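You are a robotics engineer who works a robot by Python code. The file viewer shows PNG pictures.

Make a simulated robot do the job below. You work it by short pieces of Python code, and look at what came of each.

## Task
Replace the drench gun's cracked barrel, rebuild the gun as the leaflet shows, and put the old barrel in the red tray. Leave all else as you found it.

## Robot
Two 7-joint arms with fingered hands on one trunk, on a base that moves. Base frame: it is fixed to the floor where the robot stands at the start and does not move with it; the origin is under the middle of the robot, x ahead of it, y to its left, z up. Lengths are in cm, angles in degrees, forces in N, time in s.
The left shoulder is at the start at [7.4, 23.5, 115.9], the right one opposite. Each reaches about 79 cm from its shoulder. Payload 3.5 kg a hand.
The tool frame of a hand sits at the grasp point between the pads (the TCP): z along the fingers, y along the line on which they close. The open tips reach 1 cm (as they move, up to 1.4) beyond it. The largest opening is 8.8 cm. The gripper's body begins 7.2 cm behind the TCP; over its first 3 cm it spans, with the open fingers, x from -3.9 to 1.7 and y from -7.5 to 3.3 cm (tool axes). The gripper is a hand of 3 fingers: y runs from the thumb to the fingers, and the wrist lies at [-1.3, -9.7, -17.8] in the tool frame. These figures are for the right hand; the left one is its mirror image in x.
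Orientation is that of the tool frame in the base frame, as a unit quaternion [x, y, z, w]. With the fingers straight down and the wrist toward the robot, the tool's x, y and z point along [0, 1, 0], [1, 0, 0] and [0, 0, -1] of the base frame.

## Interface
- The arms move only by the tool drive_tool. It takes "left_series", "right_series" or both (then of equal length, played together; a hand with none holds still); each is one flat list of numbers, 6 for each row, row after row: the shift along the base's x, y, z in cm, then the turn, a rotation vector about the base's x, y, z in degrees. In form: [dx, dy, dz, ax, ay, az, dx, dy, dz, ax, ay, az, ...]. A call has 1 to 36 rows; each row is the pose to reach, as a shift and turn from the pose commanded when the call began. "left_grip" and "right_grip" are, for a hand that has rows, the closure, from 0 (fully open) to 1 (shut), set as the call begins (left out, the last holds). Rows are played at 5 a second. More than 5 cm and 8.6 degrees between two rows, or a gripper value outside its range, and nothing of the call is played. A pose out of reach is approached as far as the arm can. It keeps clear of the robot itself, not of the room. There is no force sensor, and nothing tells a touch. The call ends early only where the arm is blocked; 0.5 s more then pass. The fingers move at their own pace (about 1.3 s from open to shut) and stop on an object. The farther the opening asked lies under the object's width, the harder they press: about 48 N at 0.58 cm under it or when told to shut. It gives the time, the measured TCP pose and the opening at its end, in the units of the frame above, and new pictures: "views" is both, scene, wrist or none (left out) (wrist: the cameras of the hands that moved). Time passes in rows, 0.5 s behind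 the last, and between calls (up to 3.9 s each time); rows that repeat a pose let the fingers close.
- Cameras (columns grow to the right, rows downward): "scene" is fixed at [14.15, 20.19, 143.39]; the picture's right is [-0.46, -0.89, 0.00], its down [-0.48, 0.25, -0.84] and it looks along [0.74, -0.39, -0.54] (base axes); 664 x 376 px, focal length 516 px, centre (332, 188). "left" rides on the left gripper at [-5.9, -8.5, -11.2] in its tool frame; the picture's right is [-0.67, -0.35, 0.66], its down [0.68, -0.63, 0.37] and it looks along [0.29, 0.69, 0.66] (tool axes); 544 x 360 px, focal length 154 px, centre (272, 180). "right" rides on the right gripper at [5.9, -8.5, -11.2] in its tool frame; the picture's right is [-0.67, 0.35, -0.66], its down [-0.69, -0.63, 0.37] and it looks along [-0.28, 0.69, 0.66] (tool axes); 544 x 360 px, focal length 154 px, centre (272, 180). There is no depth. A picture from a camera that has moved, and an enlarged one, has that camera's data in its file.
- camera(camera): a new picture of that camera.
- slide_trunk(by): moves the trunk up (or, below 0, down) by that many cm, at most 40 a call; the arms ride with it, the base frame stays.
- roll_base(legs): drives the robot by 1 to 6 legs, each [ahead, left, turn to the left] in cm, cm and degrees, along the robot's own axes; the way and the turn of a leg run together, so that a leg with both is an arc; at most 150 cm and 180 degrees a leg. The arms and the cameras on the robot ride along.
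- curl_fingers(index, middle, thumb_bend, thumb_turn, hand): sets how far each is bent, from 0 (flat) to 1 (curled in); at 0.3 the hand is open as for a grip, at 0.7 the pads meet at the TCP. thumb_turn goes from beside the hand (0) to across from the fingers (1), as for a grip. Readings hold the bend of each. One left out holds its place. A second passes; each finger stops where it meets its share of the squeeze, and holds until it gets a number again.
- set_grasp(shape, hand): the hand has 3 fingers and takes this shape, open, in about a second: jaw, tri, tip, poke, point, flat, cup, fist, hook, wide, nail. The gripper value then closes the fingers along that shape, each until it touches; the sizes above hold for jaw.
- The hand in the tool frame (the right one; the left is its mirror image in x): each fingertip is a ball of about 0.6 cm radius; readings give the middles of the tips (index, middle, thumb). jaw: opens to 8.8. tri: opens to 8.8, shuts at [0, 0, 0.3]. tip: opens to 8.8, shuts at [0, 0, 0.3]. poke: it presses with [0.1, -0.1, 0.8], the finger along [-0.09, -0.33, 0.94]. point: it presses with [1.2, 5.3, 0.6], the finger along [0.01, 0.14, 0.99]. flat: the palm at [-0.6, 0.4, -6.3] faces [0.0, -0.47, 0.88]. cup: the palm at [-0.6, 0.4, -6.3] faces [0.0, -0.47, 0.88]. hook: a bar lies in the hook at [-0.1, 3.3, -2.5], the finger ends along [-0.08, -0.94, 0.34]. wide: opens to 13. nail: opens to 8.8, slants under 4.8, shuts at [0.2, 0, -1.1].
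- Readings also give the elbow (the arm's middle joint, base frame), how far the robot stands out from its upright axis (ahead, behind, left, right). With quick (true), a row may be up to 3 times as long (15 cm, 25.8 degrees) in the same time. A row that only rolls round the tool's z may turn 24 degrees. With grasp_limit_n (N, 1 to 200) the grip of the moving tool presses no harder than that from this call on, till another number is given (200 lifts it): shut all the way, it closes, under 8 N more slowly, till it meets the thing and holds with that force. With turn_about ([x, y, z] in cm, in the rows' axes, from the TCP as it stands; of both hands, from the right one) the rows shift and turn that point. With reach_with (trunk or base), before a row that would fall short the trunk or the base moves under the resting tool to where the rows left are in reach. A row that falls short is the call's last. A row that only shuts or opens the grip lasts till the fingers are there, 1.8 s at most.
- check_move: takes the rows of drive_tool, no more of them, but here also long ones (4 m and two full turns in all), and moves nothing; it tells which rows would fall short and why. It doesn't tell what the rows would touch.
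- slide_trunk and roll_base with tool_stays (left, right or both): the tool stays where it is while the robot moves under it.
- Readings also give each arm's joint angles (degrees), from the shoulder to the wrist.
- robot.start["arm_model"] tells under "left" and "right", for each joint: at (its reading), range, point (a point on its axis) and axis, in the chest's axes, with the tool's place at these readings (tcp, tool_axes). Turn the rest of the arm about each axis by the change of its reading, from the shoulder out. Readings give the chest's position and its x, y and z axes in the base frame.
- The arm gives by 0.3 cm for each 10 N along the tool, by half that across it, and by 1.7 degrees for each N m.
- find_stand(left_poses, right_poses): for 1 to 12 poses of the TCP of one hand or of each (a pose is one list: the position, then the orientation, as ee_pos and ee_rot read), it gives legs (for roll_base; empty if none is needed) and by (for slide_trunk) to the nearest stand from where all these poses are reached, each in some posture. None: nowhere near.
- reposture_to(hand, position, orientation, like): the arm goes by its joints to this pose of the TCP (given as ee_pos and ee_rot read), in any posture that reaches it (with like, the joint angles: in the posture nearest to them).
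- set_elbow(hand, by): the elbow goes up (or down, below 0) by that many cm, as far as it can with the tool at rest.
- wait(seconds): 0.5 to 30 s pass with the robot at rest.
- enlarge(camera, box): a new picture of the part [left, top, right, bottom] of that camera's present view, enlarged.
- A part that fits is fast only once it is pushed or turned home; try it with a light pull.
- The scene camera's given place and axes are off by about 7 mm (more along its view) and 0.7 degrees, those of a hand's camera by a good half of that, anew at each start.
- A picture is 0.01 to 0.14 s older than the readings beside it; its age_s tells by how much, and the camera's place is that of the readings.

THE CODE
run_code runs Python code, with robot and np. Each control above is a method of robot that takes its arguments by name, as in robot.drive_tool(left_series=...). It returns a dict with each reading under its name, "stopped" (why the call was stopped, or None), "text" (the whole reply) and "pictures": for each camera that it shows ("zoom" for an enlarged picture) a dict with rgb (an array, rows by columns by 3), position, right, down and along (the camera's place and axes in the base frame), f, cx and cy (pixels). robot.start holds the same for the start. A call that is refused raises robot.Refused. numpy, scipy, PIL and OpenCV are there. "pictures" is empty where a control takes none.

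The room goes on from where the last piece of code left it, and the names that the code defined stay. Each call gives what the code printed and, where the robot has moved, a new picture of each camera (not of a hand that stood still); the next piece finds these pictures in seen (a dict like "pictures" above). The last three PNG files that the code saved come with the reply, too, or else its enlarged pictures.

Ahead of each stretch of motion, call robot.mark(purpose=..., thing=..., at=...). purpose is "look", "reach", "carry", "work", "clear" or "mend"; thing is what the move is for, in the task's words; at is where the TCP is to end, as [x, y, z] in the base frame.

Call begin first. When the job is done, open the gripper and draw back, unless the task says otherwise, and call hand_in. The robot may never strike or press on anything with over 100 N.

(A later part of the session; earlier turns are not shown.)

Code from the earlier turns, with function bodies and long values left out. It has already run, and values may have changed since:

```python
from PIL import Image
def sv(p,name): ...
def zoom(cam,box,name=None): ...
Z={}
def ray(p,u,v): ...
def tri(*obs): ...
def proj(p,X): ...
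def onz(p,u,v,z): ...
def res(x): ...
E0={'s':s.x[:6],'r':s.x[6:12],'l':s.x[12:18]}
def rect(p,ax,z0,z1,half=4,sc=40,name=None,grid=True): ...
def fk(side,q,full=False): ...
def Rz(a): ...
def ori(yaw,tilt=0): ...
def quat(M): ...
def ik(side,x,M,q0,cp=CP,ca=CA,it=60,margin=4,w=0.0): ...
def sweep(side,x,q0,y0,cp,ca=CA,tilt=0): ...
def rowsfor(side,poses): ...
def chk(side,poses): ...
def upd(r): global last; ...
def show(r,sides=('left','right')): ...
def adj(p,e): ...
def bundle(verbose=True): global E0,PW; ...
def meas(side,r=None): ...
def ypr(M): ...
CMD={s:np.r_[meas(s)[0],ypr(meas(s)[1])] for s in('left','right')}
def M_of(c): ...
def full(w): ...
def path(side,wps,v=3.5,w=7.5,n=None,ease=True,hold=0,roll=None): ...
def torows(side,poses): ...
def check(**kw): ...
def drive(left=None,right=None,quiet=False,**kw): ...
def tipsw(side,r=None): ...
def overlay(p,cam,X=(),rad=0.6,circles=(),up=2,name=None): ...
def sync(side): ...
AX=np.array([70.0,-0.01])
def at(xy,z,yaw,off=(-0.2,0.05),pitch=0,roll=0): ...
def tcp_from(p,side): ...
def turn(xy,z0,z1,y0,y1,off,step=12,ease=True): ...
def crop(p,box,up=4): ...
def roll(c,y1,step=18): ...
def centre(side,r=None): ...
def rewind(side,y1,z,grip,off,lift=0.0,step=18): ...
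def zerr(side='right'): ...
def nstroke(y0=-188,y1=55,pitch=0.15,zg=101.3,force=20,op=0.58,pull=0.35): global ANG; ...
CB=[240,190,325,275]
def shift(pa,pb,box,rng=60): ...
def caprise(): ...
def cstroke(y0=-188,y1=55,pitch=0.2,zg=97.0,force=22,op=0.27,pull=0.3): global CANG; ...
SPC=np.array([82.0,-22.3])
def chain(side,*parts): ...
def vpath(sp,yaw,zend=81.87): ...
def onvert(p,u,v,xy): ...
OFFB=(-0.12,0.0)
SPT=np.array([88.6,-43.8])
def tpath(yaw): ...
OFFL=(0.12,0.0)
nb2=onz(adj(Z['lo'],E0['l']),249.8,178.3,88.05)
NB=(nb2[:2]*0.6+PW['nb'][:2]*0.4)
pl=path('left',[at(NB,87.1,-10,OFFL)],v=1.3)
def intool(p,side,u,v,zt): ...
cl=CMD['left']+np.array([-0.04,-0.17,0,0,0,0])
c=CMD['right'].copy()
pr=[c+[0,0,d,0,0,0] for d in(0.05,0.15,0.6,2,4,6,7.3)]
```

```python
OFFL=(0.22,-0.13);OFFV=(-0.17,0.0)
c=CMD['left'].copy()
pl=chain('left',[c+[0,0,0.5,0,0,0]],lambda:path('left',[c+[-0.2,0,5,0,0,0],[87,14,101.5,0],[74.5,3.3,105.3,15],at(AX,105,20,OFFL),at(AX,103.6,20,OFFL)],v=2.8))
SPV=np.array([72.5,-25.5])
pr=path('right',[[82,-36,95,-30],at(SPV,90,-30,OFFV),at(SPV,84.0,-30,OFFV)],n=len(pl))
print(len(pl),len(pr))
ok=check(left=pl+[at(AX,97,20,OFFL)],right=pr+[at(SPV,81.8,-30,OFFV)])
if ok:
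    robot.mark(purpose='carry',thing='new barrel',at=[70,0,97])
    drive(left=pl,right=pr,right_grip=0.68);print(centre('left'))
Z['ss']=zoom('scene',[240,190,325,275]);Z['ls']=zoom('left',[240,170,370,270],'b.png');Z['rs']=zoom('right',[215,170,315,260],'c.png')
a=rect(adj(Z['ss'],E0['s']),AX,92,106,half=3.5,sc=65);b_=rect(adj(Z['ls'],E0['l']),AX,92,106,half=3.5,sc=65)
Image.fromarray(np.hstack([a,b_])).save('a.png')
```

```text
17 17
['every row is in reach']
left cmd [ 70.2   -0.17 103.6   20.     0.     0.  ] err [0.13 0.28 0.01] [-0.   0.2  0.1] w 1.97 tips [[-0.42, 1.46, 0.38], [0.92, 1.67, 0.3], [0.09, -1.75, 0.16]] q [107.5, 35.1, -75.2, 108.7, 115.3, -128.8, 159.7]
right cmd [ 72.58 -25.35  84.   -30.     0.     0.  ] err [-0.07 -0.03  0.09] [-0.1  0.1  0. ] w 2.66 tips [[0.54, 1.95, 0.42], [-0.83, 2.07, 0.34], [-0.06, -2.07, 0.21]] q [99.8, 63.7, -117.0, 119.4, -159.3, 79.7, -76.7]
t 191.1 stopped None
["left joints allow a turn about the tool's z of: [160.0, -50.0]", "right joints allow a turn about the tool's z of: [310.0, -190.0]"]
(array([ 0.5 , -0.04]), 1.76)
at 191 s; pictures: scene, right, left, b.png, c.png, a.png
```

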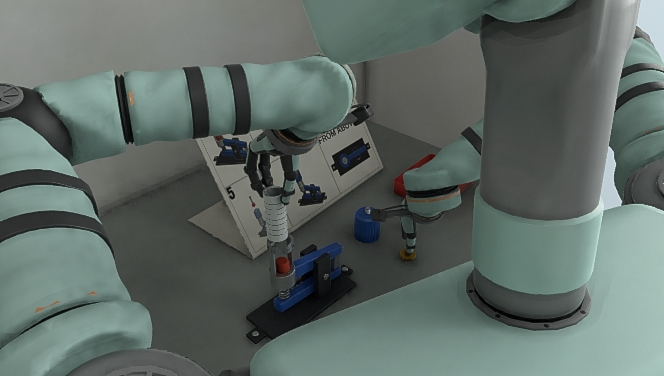

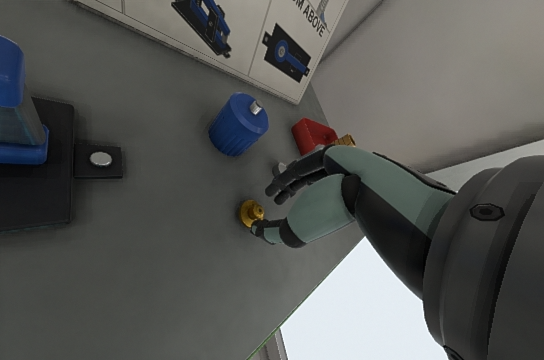

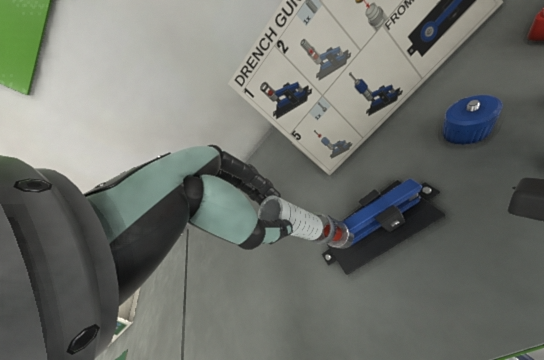

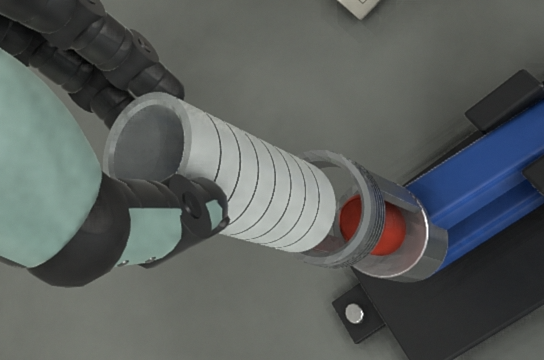

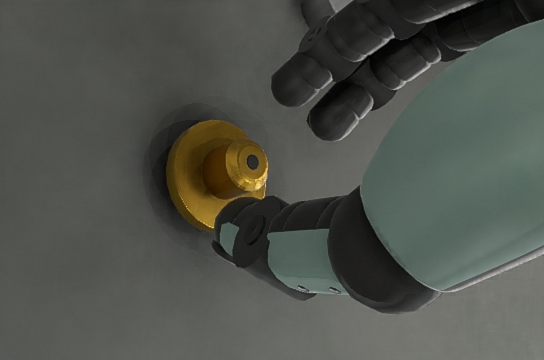

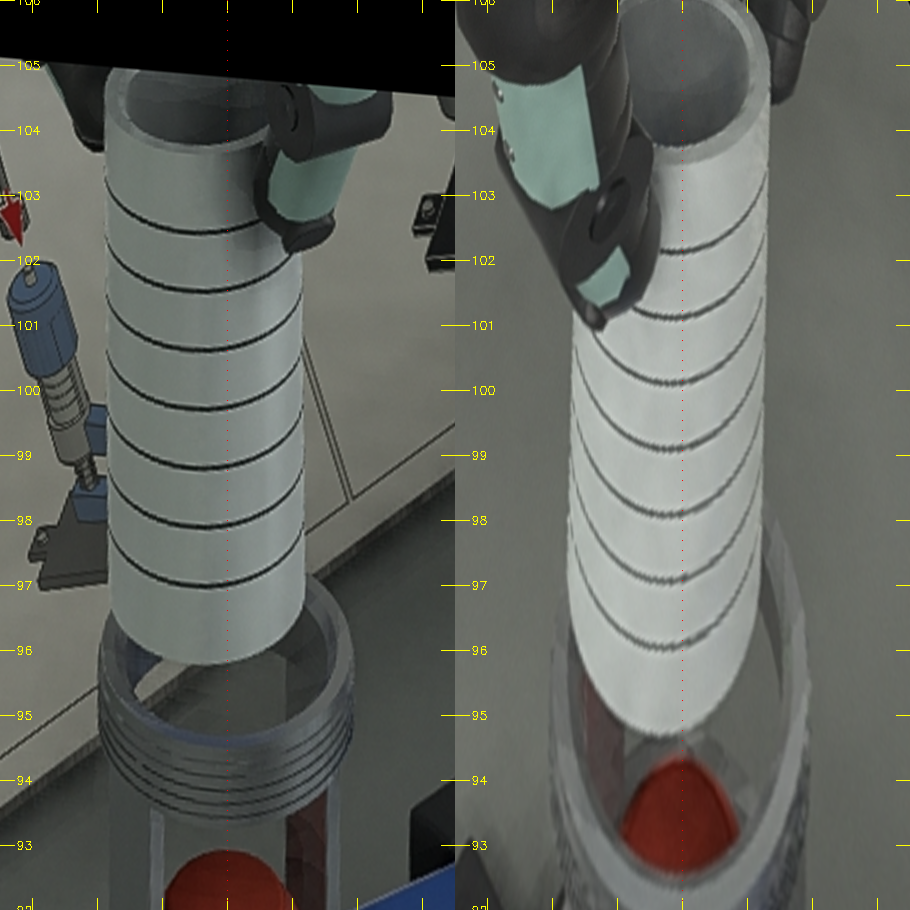

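```python
c=CMD['left']+np.array([-0.09,-0.33,0,0,-1.4,-0.5])
drive(left=[c-[0,0,0.15,0,0,0],c-[0,0,0.4,0,0,0],c-[0,0,0.8,0,0,0],c-[0,0,1.3,0,0,0],c-[0,0,1.9,0,0,0]]);print(centre('left'),zerr('left'))
def two(side,z0,z1,sbox,hbox,name='a.png',sc=65,half=3.5):
    Z['s_']=zoom('scene',sbox);Z[side[0]+'_']=zoom(side,hbox)
    a=rect(adj(Z['s_'],E0['s']),AX,z0,z1,half=half,sc=sc);b_=rect(adj(Z[side[0]+'_'],E0[side[0]]),AX,z0,z1,half=half,sc=sc)
    Image.fromarray(np.hstack([a,b_])).save(name)
two('left',89,104,[240,195,325,300],[240,170,370,270])
```

```text
left cmd [ 70.11  -0.5  101.7   20.    -1.4   -0.5 ] err [-0.05  0.03  0.09] [0.1 0.1 0.2] w 1.97 tips [[-0.42, 1.46, 0.38], [0.92, 1.67, 0.3], [0.09, -1.75, 0.16]] q [106.3, 33.4, -77.4, 109.7, 111.6, -128.0, 162.1]
t 192.4 stopped None
["left joints allow a turn about the tool's z of: [170.0, -50.0]"]
(array([ 0.5 , -0.04]), 1.76) -0.01
at 192 s; pictures: scene, left, a.png
```

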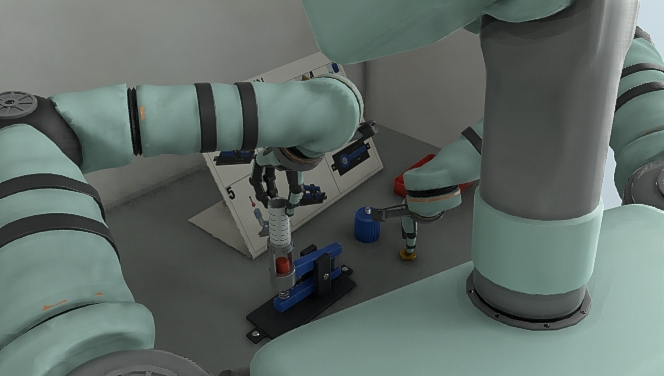

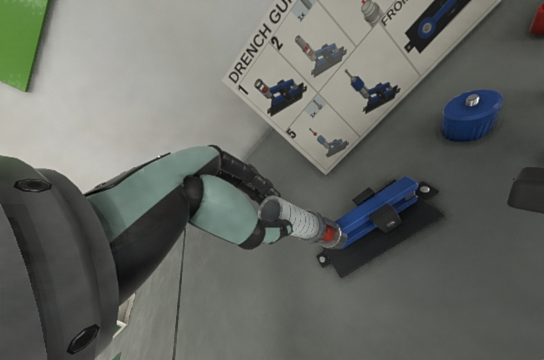

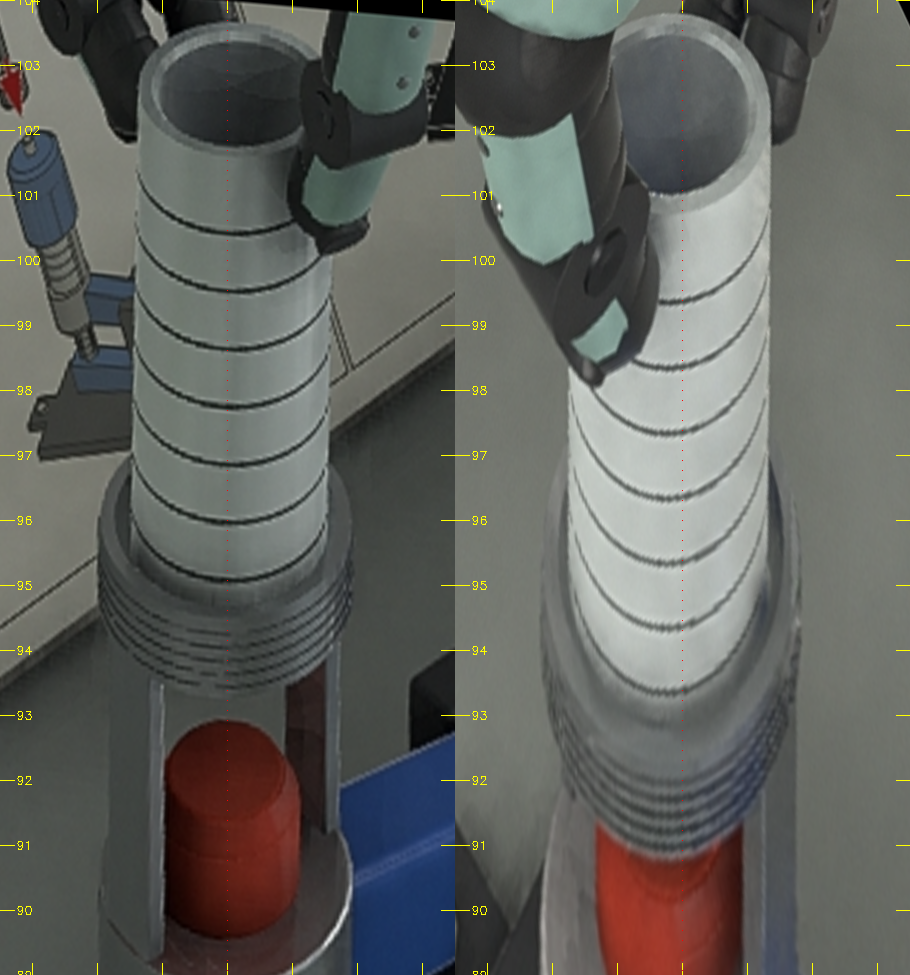

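```python
c=CMD['left']+np.array([0.03,0.12,0,0,0,-0.4]);pl=[]
for z in(101.2,100.3,99.4,98.6,97.9,97.35,97.0,96.8):
    d=c.copy();d[2]=z;pl.append(d)
robot.mark(purpose='work',thing='new barrel',at=[70,-0.3,97])
drive(left=pl);print(centre('left'),zerr('left'))
two('left',87,102,[240,205,325,310],[240,170,370,270])
Z['st']=zoom('scene',[245,205,320,300])
Image.fromarray(np.hstack([crop(Z[k],[230,0,430,376],2) for k in('sm0','st')])).save('b.png')
```

```text
left cmd [70.14 -0.38 96.8  20.   -1.4  -0.9 ] err [-0.05  0.06  0.25] [ 0.  -0.1  0.1] w 1.94 tips [[-0.52, 1.51, 0.38], [1.02, 1.64, 0.27], [0.01, -1.82, 0.28]] q [99.5, 31.6, -79.5, 110.3, 102.9, -126.1, 162.9]
t 194.3 stopped None
["left joints allow a turn about the tool's z of: [180.0, -40.0]"]
(array([ 0.39, -0.05]), 1.81) 0.26
at 194 s; pictures: scene, left, a.png, b.png
```

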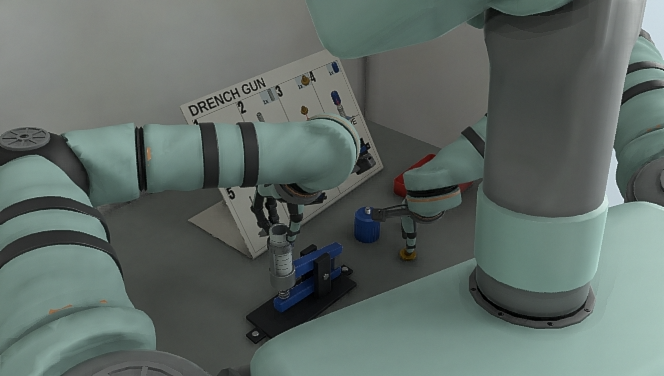

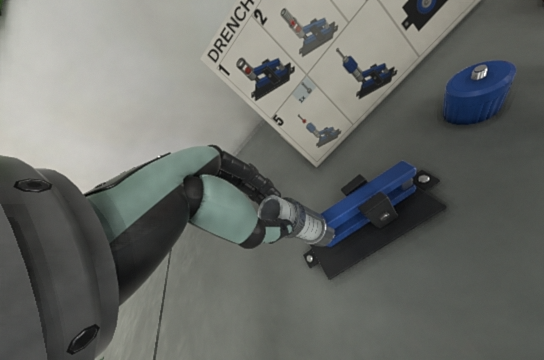

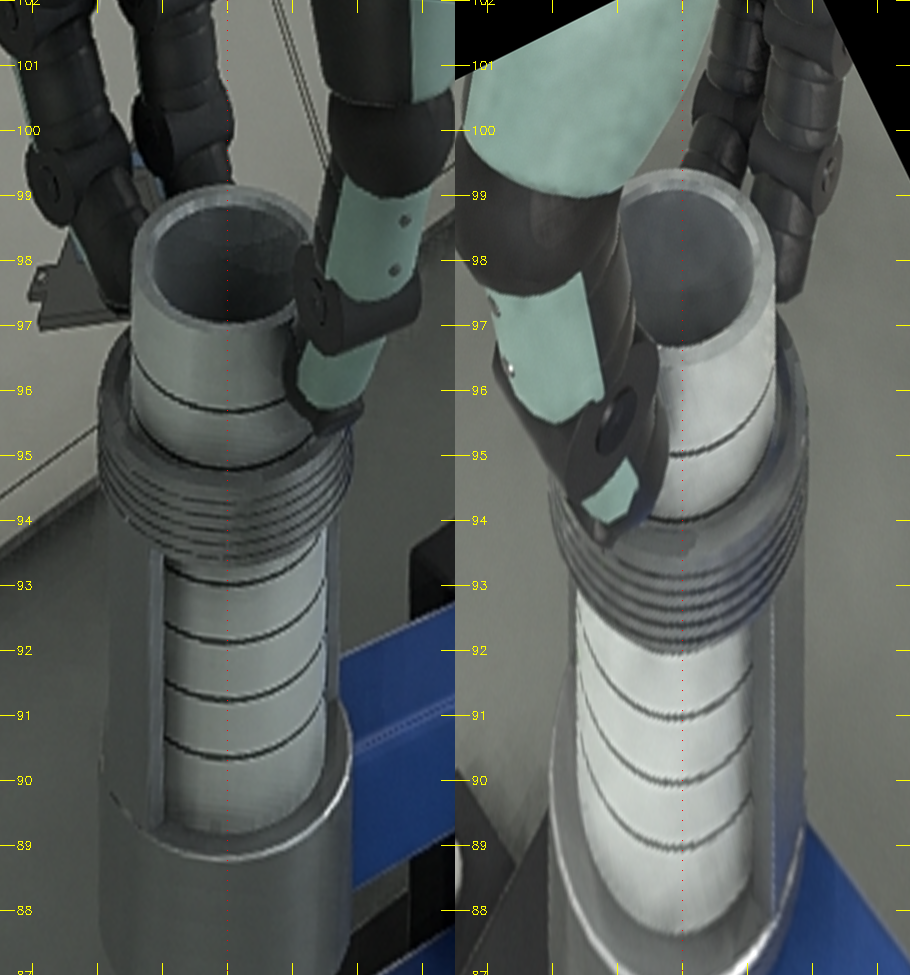

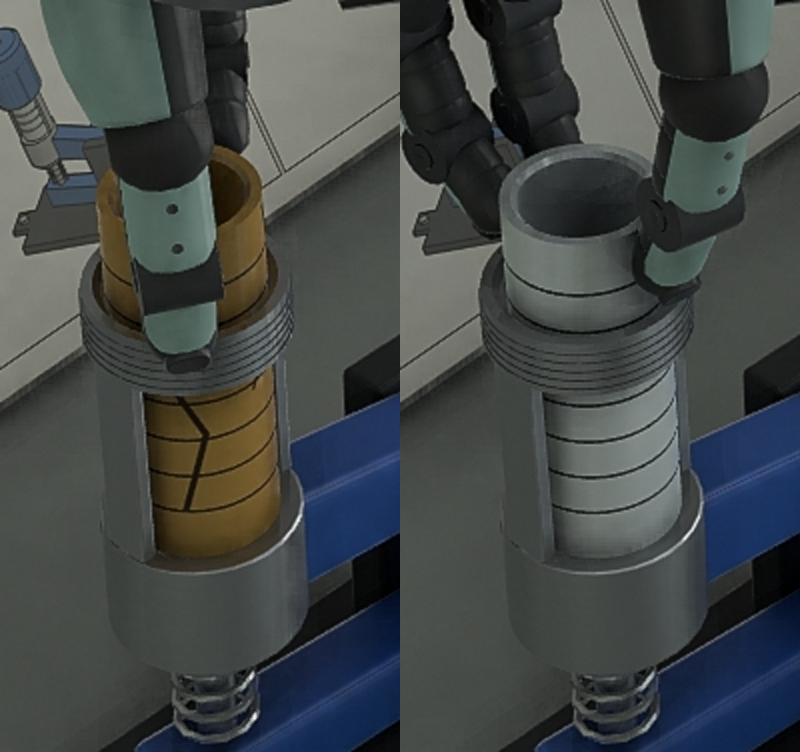

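```python
ref=intool(Z['rh'],'right',287.5,178,-0.25);now=intool(Z['rs'],'right',252,162,84.05-82.85);print(ref,now)
print(onvert(adj(Z['sl'],E0['s']),306,143,(72.5,-25.5)),onz(adj(Z['sl'],E0['s']),306,143,82.9))
# in the first grasp the hand then moved by (-0.04,-0.05) in the base frame and the stub came to tool (-0.13,-0.02)
M=M_of(CMD['right']);want=ref[:2]+(M_of([0,0,0,-20,0,0]).T@np.array([0.04,0.05,0]))[:2]
d=M@np.r_[now[:2]-want,0];print(want,d)
cr=CMD['right']+np.r_[d,0,0,0];cr[2]=82.02
c=CMD['left'].copy()
pl=chain('left',[c+[0,0,0.2,0,0,0],c+[0,0,0.5,0,0,0],c+[0,0,2,0,0,0]],lambda:path('left',[c+[0,0.3,5,0,0,0],[73,12,105,-12],[79,29,106,-70]],v=3.5,w=8))
pr=path('right',[cr],n=5)
if check(left=pl,right=pr):
    robot.mark(purpose='clear',thing='new barrel',at=[79,29,106])
    drive(left=pl,right=pr,left_grip=0.45)
Z['ru']=zoom('right',[225,170,305,250],'a.png');Z['su']=zoom('scene',[375,225,450,285],'b.png')
```

```text
[-0.17 -0.08 -0.25] [-0.11  0.2   1.2 ]
[ 72.52 -25.47  83.05] [ 72.67 -25.58  82.9 ]
[-0.11 -0.06] [ 0.22 -0.13  0.  ]
Traceback (most recent call last):
  File "code83", line 11, in <module>
    if check(left=pl,right=pr):
       ~~~~~^^^^^^^^^^^^^^^^^^
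  File "code18", line 37, in check
    t=robot.check_move(**a)['text'];print([l for l in t.split('\n') if 'fingertips' not in l]);return 'short' not in t
      ~~~~~~~~~~~~~~~~^^^^^
Refused: give rows for one hand, or as many for the one as for the other
at 194 s; pictures: none, as the robot has not moved
```

```python
def check(**kw):
    N=max(len(p) for p in kw.values())
    a={s+'_series':torows(s,list(p)+[p[-1]]*(N-len(p))) for s,p in kw.items()}
    t=robot.check_move(**a)['text'];print([l for l in t.split('\n') if 'fingertips' not in l]);return 'short' not in t
cr=CMD['right']+np.array([0.12,-0.11,0,0,0,0]);cr[2]=82.03
pr=path('right',[cr],n=5)
if check(left=pl,right=pr):
    robot.mark(purpose='clear',thing='new barrel',at=[79,29,106])
    drive(left=pl,right=pr,left_grip=0.45)
Z['ru']=zoom('right',[225,170,305,250],'a.png');Z['su']=zoom('scene',[375,225,450,285],'b.png')
```

```text
['every row is in reach']
left cmd [ 79.  29. 106. -70.   0.   0.] err [-0.08  0.29  0.04] [-0.2 -0.3  0.3] w 4.72 tips [[-0.53, 2.95, 0.28], [0.91, 2.96, 0.29], [0.02, -3.13, 0.31]] q [64.4, 62.9, -21.7, 80.2, 136.3, -111.4, -4.8]
right cmd [ 72.7  -25.46  82.03 -30.     0.     0.  ] err [-0.2   0.   -0.04] [-0.2  0.   0. ] w 2.66 tips [[0.54, 1.95, 0.42], [-0.83, 2.07, 0.34], [-0.06, -2.07, 0.21]] q [96.6, 61.8, -117.2, 116.9, -161.6, 78.5, -74.8]
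t 198.8 stopped None
["left joints allow a turn about the tool's z of: [30.0, -140.0]", "right joints allow a turn about the tool's z of: [310.0, -10.0]"]
at 199 s; pictures: scene, right, left, a.png, b.png
```

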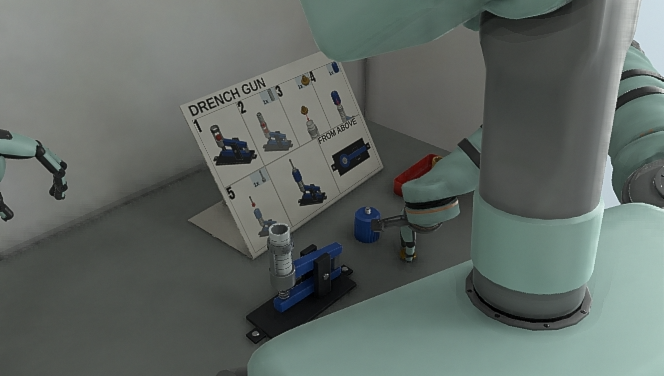

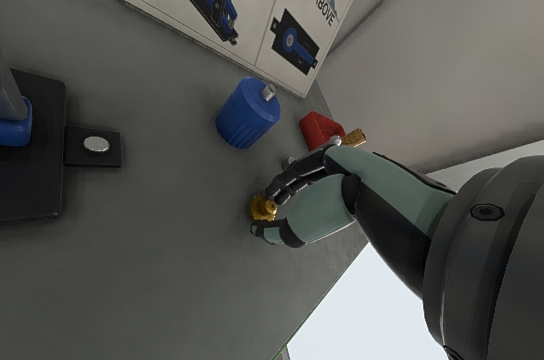

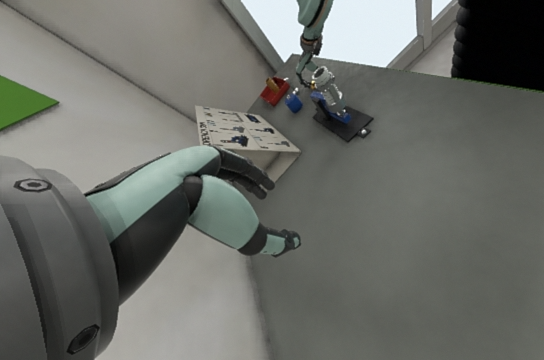

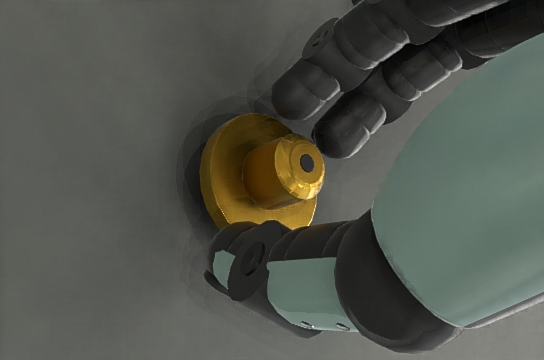

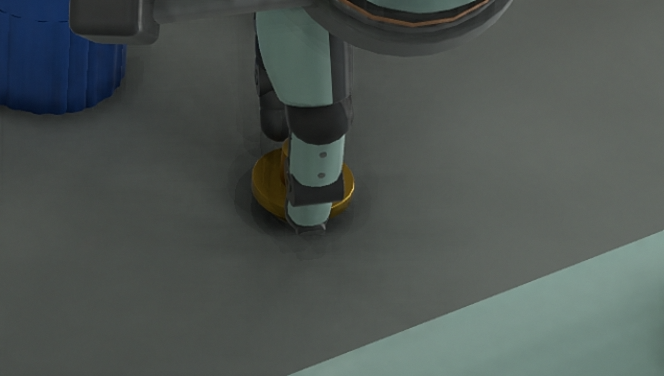

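```python
print(intool(Z['ru'],'right',307,163,-0.82),intool(Z['ri'],'right',298,176,-0.82),intool(Z['rj'],'right',305,171,-0.82))
cr=CMD['right']+np.array([0.17,-0.1,0.02,0,0,0])
robot.mark(purpose='reach',thing='brass valve',at=cr[:3].round(1).tolist())
drive(right=[cr]*6,right_grip=1.0,grasp_limit_n=9);print(centre('right'))
Z['rv']=zoom('right',[225,170,305,250],'a.png');Z['sv']=zoom('scene',[375,225,450,285],'b.png')
```

```text
[-0.13  0.12 -0.82] [-0.06 -0.29 -0.82] [-0.16 -0.07 -0.82]
right cmd [ 72.88 -25.56  82.05 -30.     0.     0.  ] err [-0.2   0.03  0.13] [-0.2  0.   0. ] w 0.83 tips [[0.48, 0.75, 0.44], [-0.96, 0.82, 0.29], [-0.01, -1.15, 0.18]] q [96.5, 62.0, -117.2, 116.5, -161.4, 78.0, -75.0]
t 200.5 stopped None
["right joints allow a turn about the tool's z of: [310.0, -10.0]"]
(array([-0.28, -0.07]), 1.12)
at 200 s; pictures: scene, right, a.png, b.png
```

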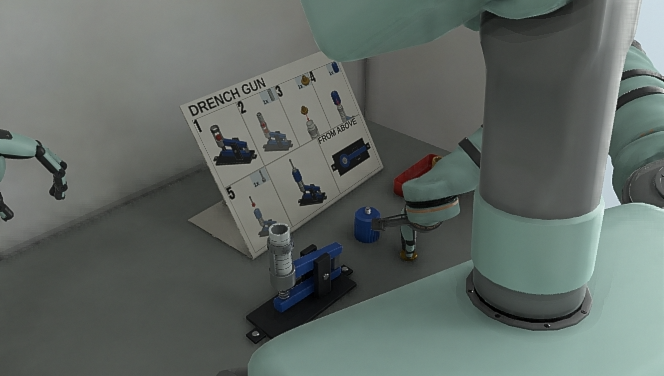

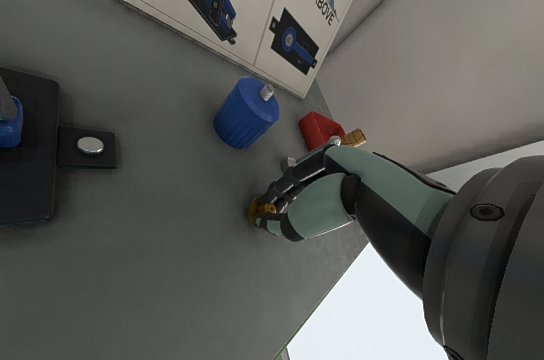

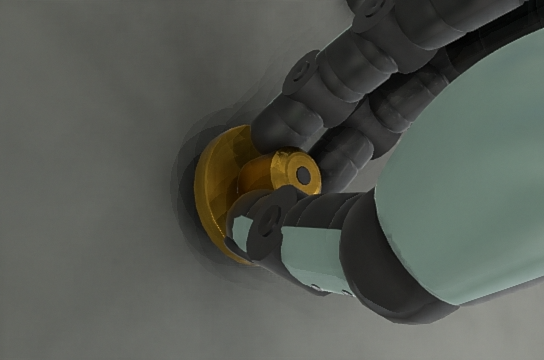

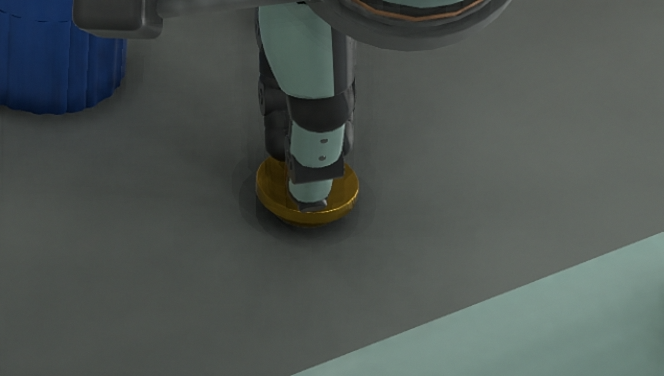

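```python
c=CMD['right'].copy();OFFV=(-0.2,-0.05)
pr=chain('right',[c+[0,0,0.1,0,0,0],c+[0,0,0.8,0,0,0]],lambda:path('right',[c+[0,0.2,4,0,0,0],[72,-21,93.5,-28],[70.5,-8,101.8,-23],at(AX,102,-20,OFFV),at(AX,100.4,-20,OFFV)],v=3.0))
if check(right=pr):
    robot.mark(purpose='carry',thing='brass valve',at=[70,0,99])
    drive(right=pr);print(centre('right'))
def three(z0,z1,sbox,lbox,name='a.png',sc=80,half=3):
    Z['s_']=zoom('scene',sbox);Z['l_']=zoom('left',lbox)
    a=rect(adj(Z['s_'],E0['s']),AX,z0,z1,half=half,sc=sc);b_=rect(adj(Z['l_'],E0['l']),AX,z0,z1,half=half,sc=sc)
    Image.fromarray(np.hstack([a,b_])).save(name)
three(95,103,[250,195,312,257],[292,40,352,100],sc=100)
Z['rw']=zoom('right',[225,170,305,250],'b.png')
```

```text
['every row is in reach']
right cmd [ 70.12   0.16 100.4  -20.     0.     0.  ] err [-0.03  0.04 -0.02] [0.  0.2 0. ] w 0.68 tips [[0.56, 0.56, 0.33], [-0.96, 0.81, 0.18], [0.04, -1.2, 0.36]] q [124.3, 33.8, -99.5, 109.2, -131.0, 96.9, -87.3]
t 204.2 stopped None
["right joints allow a turn about the tool's z of: [290.0, -80.0]"]
(array([-0.33, -0.13]), 1.13)
at 204 s; pictures: scene, right, a.png, b.png
```

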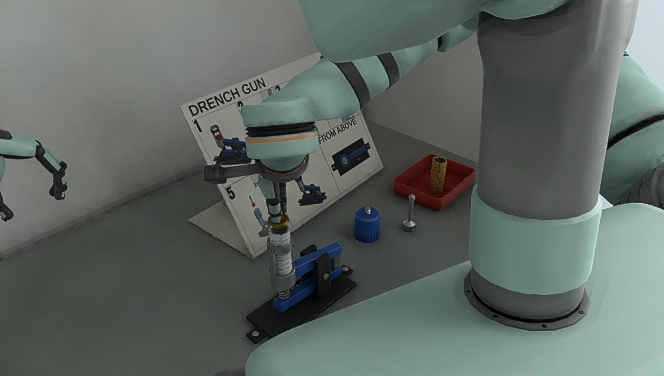

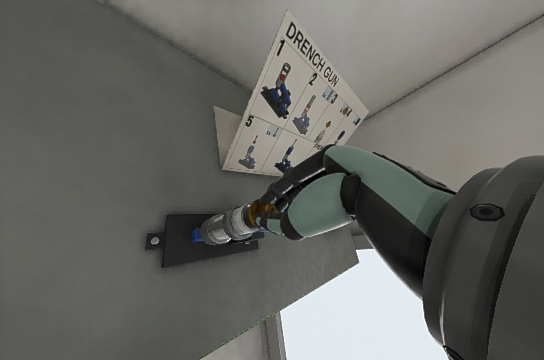

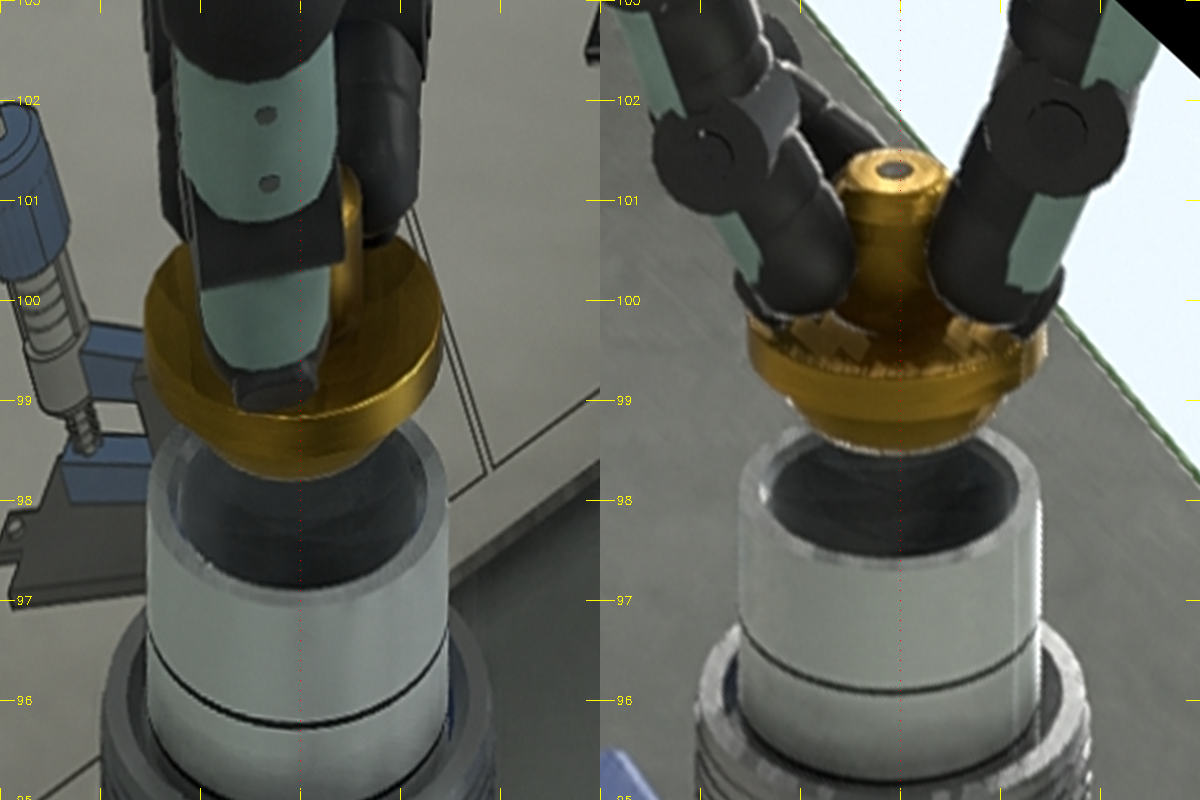

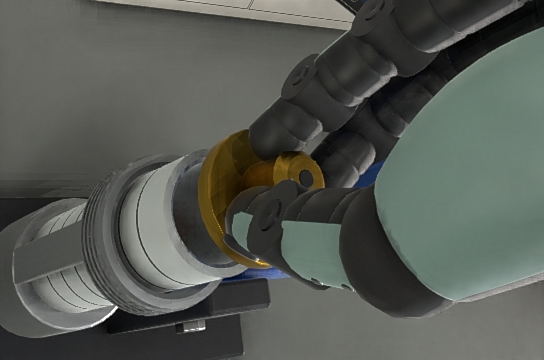

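```python
c=CMD['right']+np.array([0.07,-0.08,0,0,0,0]);pr=[]
for z in(100.1,99.6,99.2,98.95,98.8):
    d=c.copy();d[2]=z;pr.append(d)
robot.mark(purpose='work',thing='brass valve',at=[70.1,0.1,99])
drive(right=pr);print(centre('right'),zerr())
three(95,103,[250,195,312,257],[292,40,352,100],sc=100)
```

```text
right cmd [ 70.19   0.08  98.8  -20.     0.     0.  ] err [-0.15  0.19  0.06] [0. 0. 0.] w 0.77 tips [[0.56, 0.56, 0.33], [-0.96, 0.81, 0.18], [0.03, -1.19, 0.2]] q [122.8, 32.9, -100.4, 109.5, -132.7, 96.1, -85.4]
t 205.6 stopped None
["right joints allow a turn about the tool's z of: [290.0, -80.0]"]
(array([-0.33, -0.12]), 1.13) 0.17
at 206 s; pictures: scene, right, a.png
```

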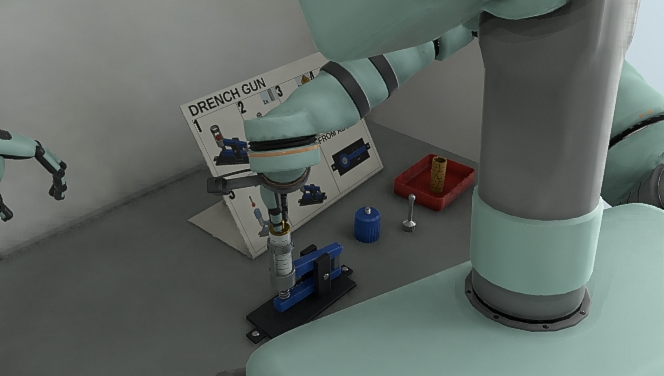

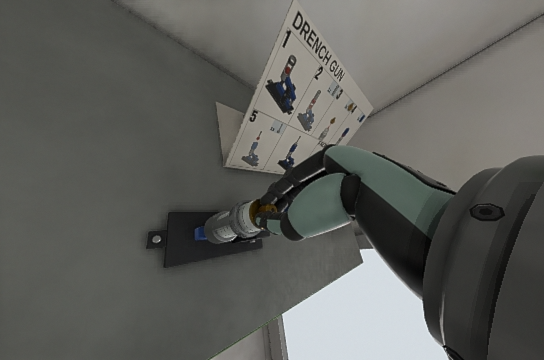

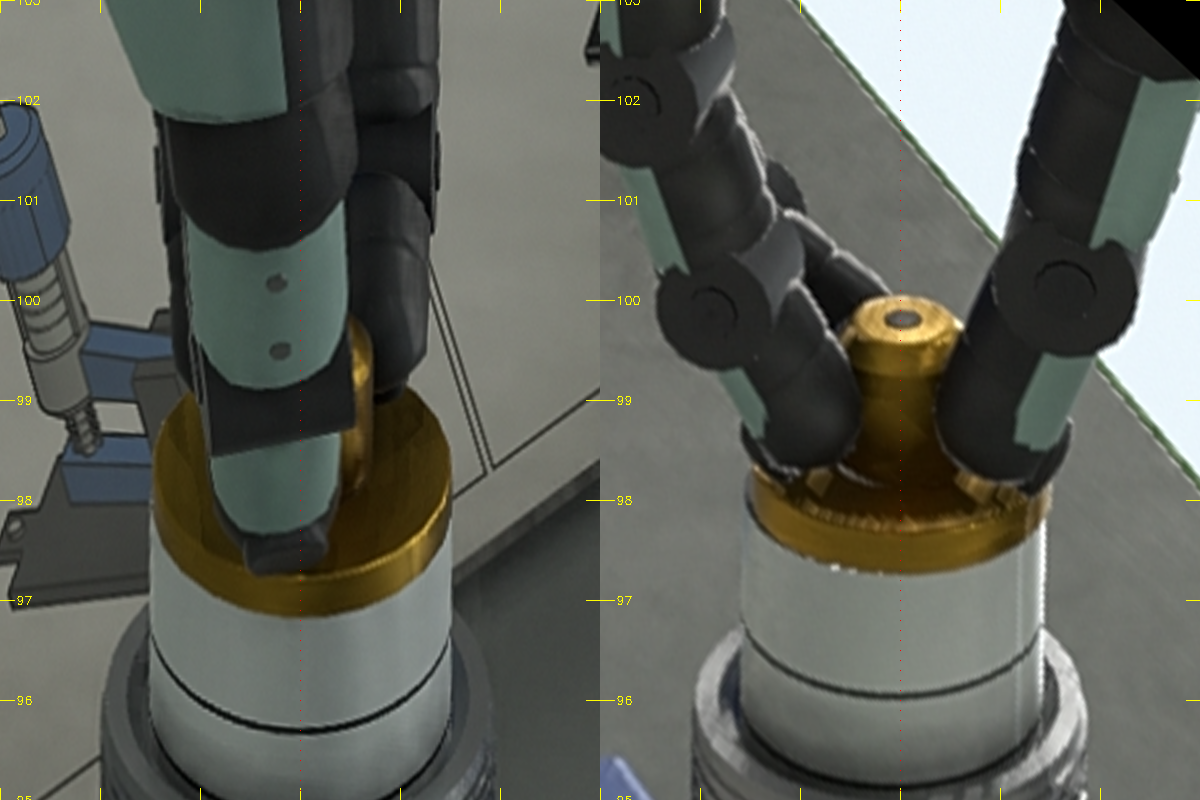

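```python
c=CMD['right'].copy();OFF=(-0.12,0.0)
pr=chain('right',[c+[0,0,0.15,0,0,0],c+[0,0,0.5,0,0,0],c+[0,0,1.8,0,0,0]],lambda:path('right',[c+[0.3,-0.7,3.6,0,0,0],[74,-9,102.3,-11],[80.7,-20.3,94,4],at(SPC,89,8,OFF),at(SPC,82.6,8,OFF)],v=3.0))
if check(right=pr):
    robot.mark(purpose='reach',thing='blue cap',at=[82,-22.2,82.6])
    drive(right=pr,right_grip=0.22)
Z['rx']=zoom('right',[170,165,310,265],'b.png');Z['sx']=zoom('scene',[325,170,425,260],'c.png')
three(95,103,[250,195,312,257],[292,40,352,100],sc=100)
```

```text
['every row is in reach']
right cmd [ 81.98 -22.18  82.6    8.     0.     0.  ] err [-0.14  0.   -0.04] [-0.2  0.2  0.2] w 7.02 tips [[0.53, 3.97, 0.33], [-0.97, 4.0, 0.31], [0.04, -4.13, 0.3]] q [89.5, 61.0, -105.1, 96.2, -143.9, 42.3, -114.5]
t 209.7 stopped None
["right joints allow a turn about the tool's z of: [140.0, -20.0]"]
at 210 s; pictures: scene, right, b.png, c.png, a.png
```

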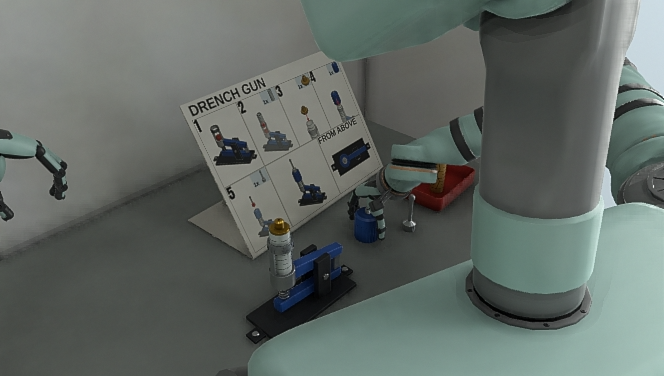

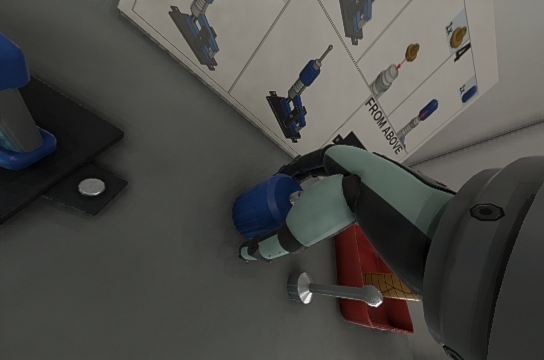

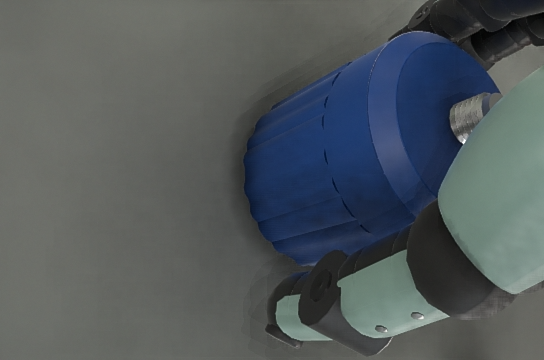

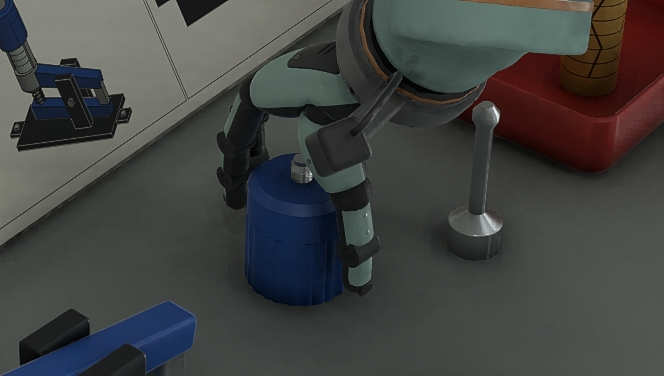

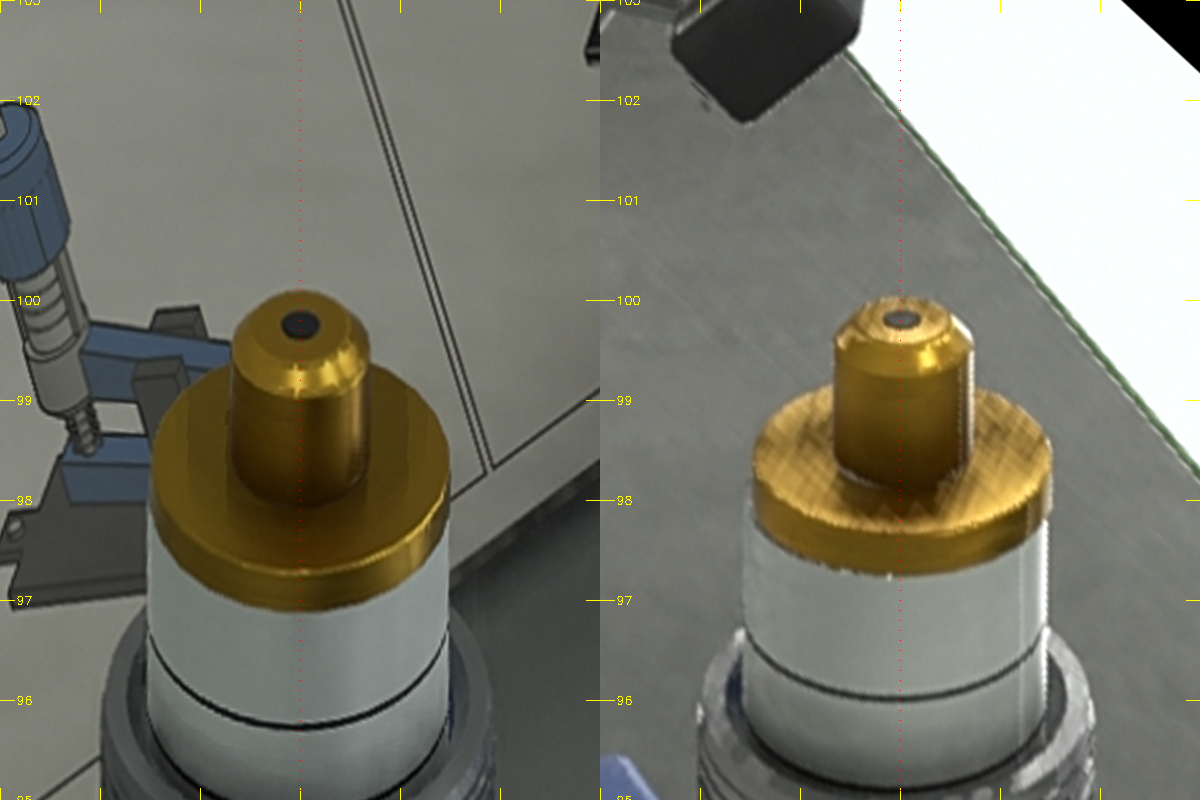

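```python
drive(right=[CMD['right']],right_grip=1.0,grasp_limit_n=20);print(centre('right'))
c=CMD['right'].copy();OFFC=(-0.15,-0.05)
pr=chain('right',[c+[0,0,0.1,0,0,0],c+[0,0,0.9,0,0,0]],lambda:path('right',[c+[0,0,4,0,0,0],[80,-19,95,14],[73.5,-7,104.3,38],at(AX,104.3,52,OFFC),at(AX,102.7,52,OFFC)],v=3.0))
if check(right=pr+[at(AX,97,52,OFFC)]):
    robot.mark(purpose='carry',thing='blue cap',at=[70,0,97.6])
    drive(right=pr);print(centre('right'))
three(93,108,[240,175,325,272],[275,20,365,105],sc=60,half=4)
```

```text
right cmd [ 81.98 -22.18  82.6    8.     0.     0.  ] err [-0.13 -0.01 -0.03] [-0.2  0.2  0.2] w 3.96 tips [[0.48, 2.59, 0.32], [-0.96, 2.49, 0.27], [0.0, -2.99, 0.29]] q [89.5, 61.0, -105.1, 96.2, -143.9, 42.3, -114.4]
t 211.6 stopped None
["right joints allow a turn about the tool's z of: [140.0, -20.0]"]
(array([-0.05, -0.17]), 2.82)
['every row is in reach']
right cmd [ 69.91   0.12 102.7   52.     0.     0.  ] err [-0.01  0.11  0.04] [ 0.1  0.2 -0.1] w 3.7 tips [[0.64, 2.37, 0.32], [-0.81, 2.49, 0.34], [-0.22, -3.12, 0.25]] q [115.5, 53.5, -94.5, 113.8, -108.0, 48.5, -152.2]
t 215.5 stopped None
["right joints allow a turn about the tool's z of: [340.0, -10.0]"]
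(array([-0.31, -0.29]), 2.83)
at 215 s; pictures: scene, right, a.png
```

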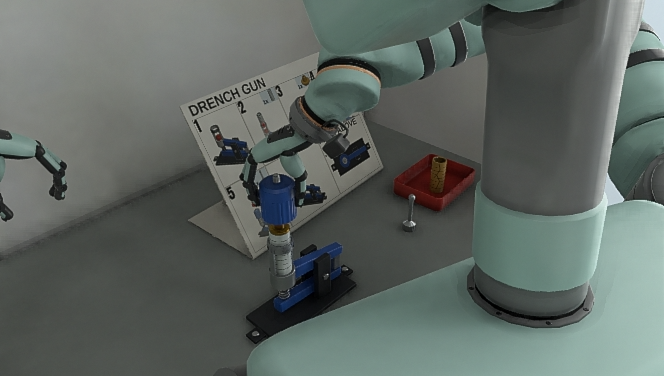

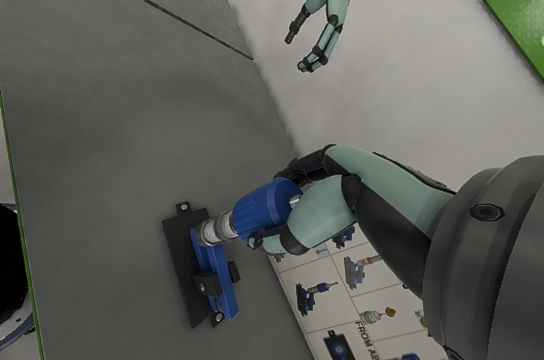

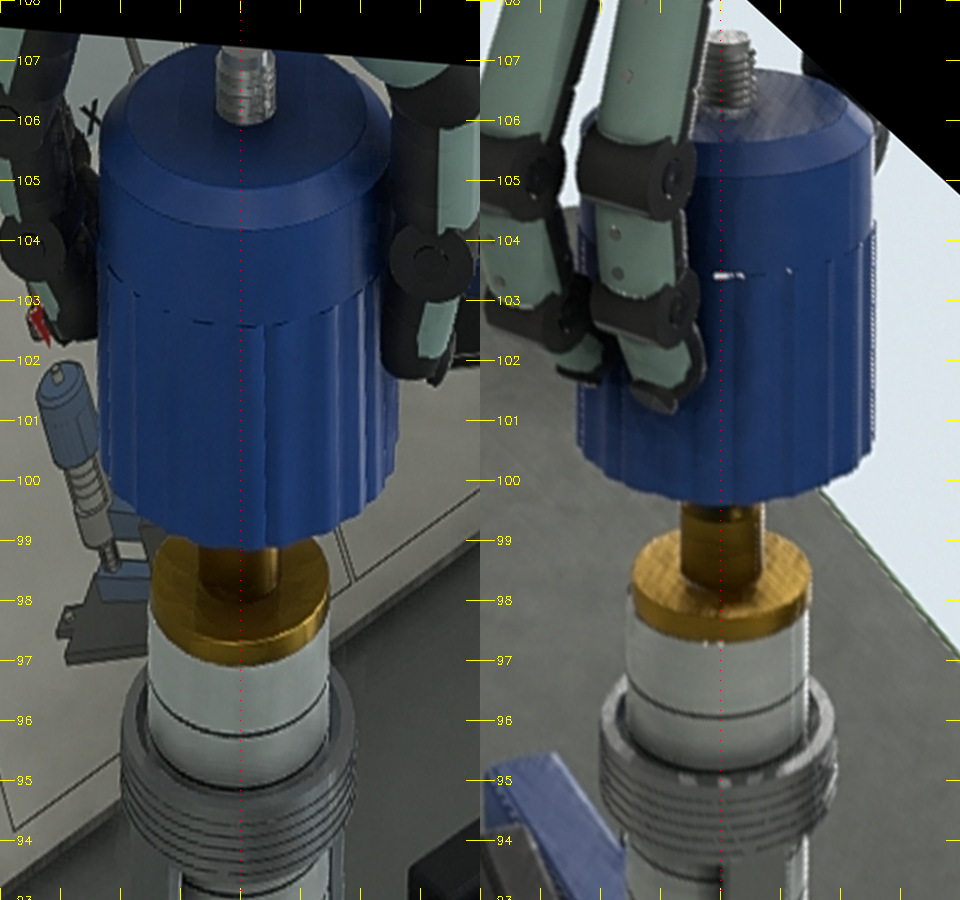

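```python
OFFC=(-0.145,-0.25)
pr=[at(AX,z,52,OFFC) for z in(102.4,101.6,100.5,99.5,98.7,98.1,97.7,97.45)]
robot.mark(purpose='work',thing='blue cap',at=[70,0,97])
drive(right=pr);print(centre('right'),zerr())
print(caprise())
three(91,104,[240,190,325,280],[275,30,365,110],sc=60,half=4)
```

```text
right cmd [70.04  0.28 97.45 52.    0.    0.  ] err [-0.09 -0.02  0.11] [ 0.1  0.1 -0.2] w 3.69 tips [[0.64, 2.37, 0.32], [-1.07, 2.45, 0.3], [0.04, -3.08, 0.17]] q [109.9, 50.7, -97.0, 113.9, -118.1, 45.2, -145.0]
t 217.3 stopped None
["right joints allow a turn about the tool's z of: [360.0, -10.0]"]
(array([-0.34, -0.28]), 2.83) 0.16
(0.594, (-0.92, -11.88, 0.96))
at 217 s; pictures: scene, right, a.png
```

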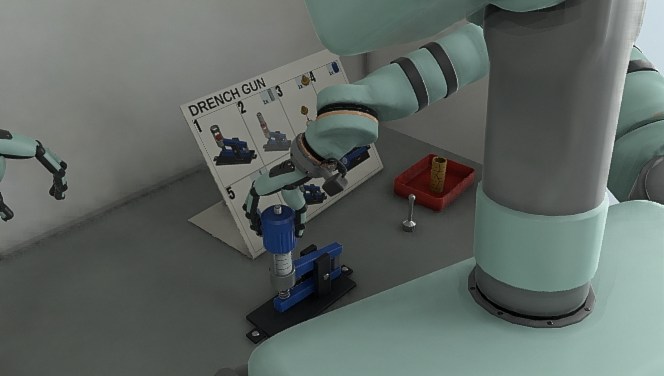

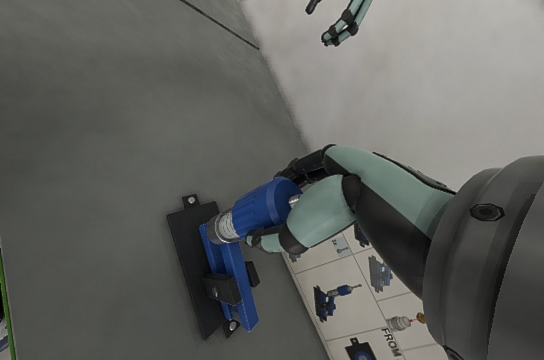

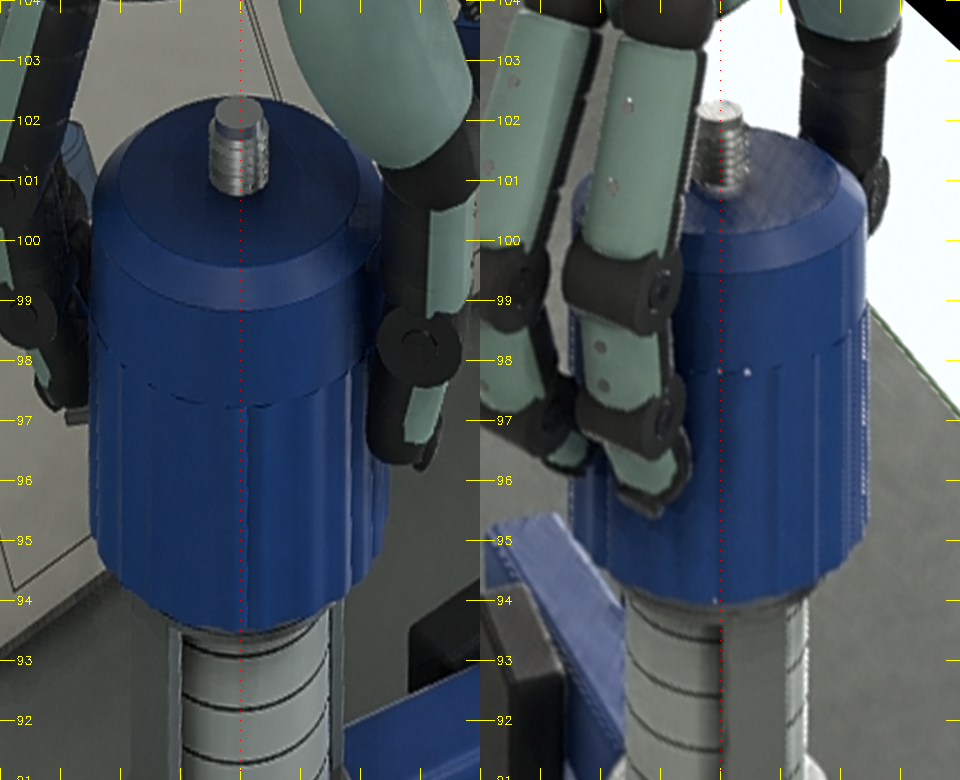

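```python
pr=turn(AX,97.4,97.25,52,-188,(-0.2,-0.24),step=8.2)
if check(right=pr):
    drive(right=pr);print(centre('right'),zerr())
    Z['l_1']=zoom('left',[275,30,365,110],'b.png');Z['s_1']=zoom('scene',CB,'a.png')
```

```text
['every row is in reach']
right cmd [  69.73   -0.17   97.25 -188.      0.      0.  ] err [-0.01  0.04  0.25] [-0.1 -0.1  0.1] w 3.8 tips [[0.47, 2.4, 0.27], [-0.88, 2.41, 0.27], [0.04, -3.08, 0.17]] q [95.8, 23.7, -71.4, 62.6, -105.7, 132.4, 22.2]
t 223.8 stopped None
["right joints allow a turn about the tool's z of: [120.0, -250.0]"]
(array([-0.23, -0.3 ]), 2.79) 0.19
at 224 s; pictures: scene, right, b.png, a.png
```

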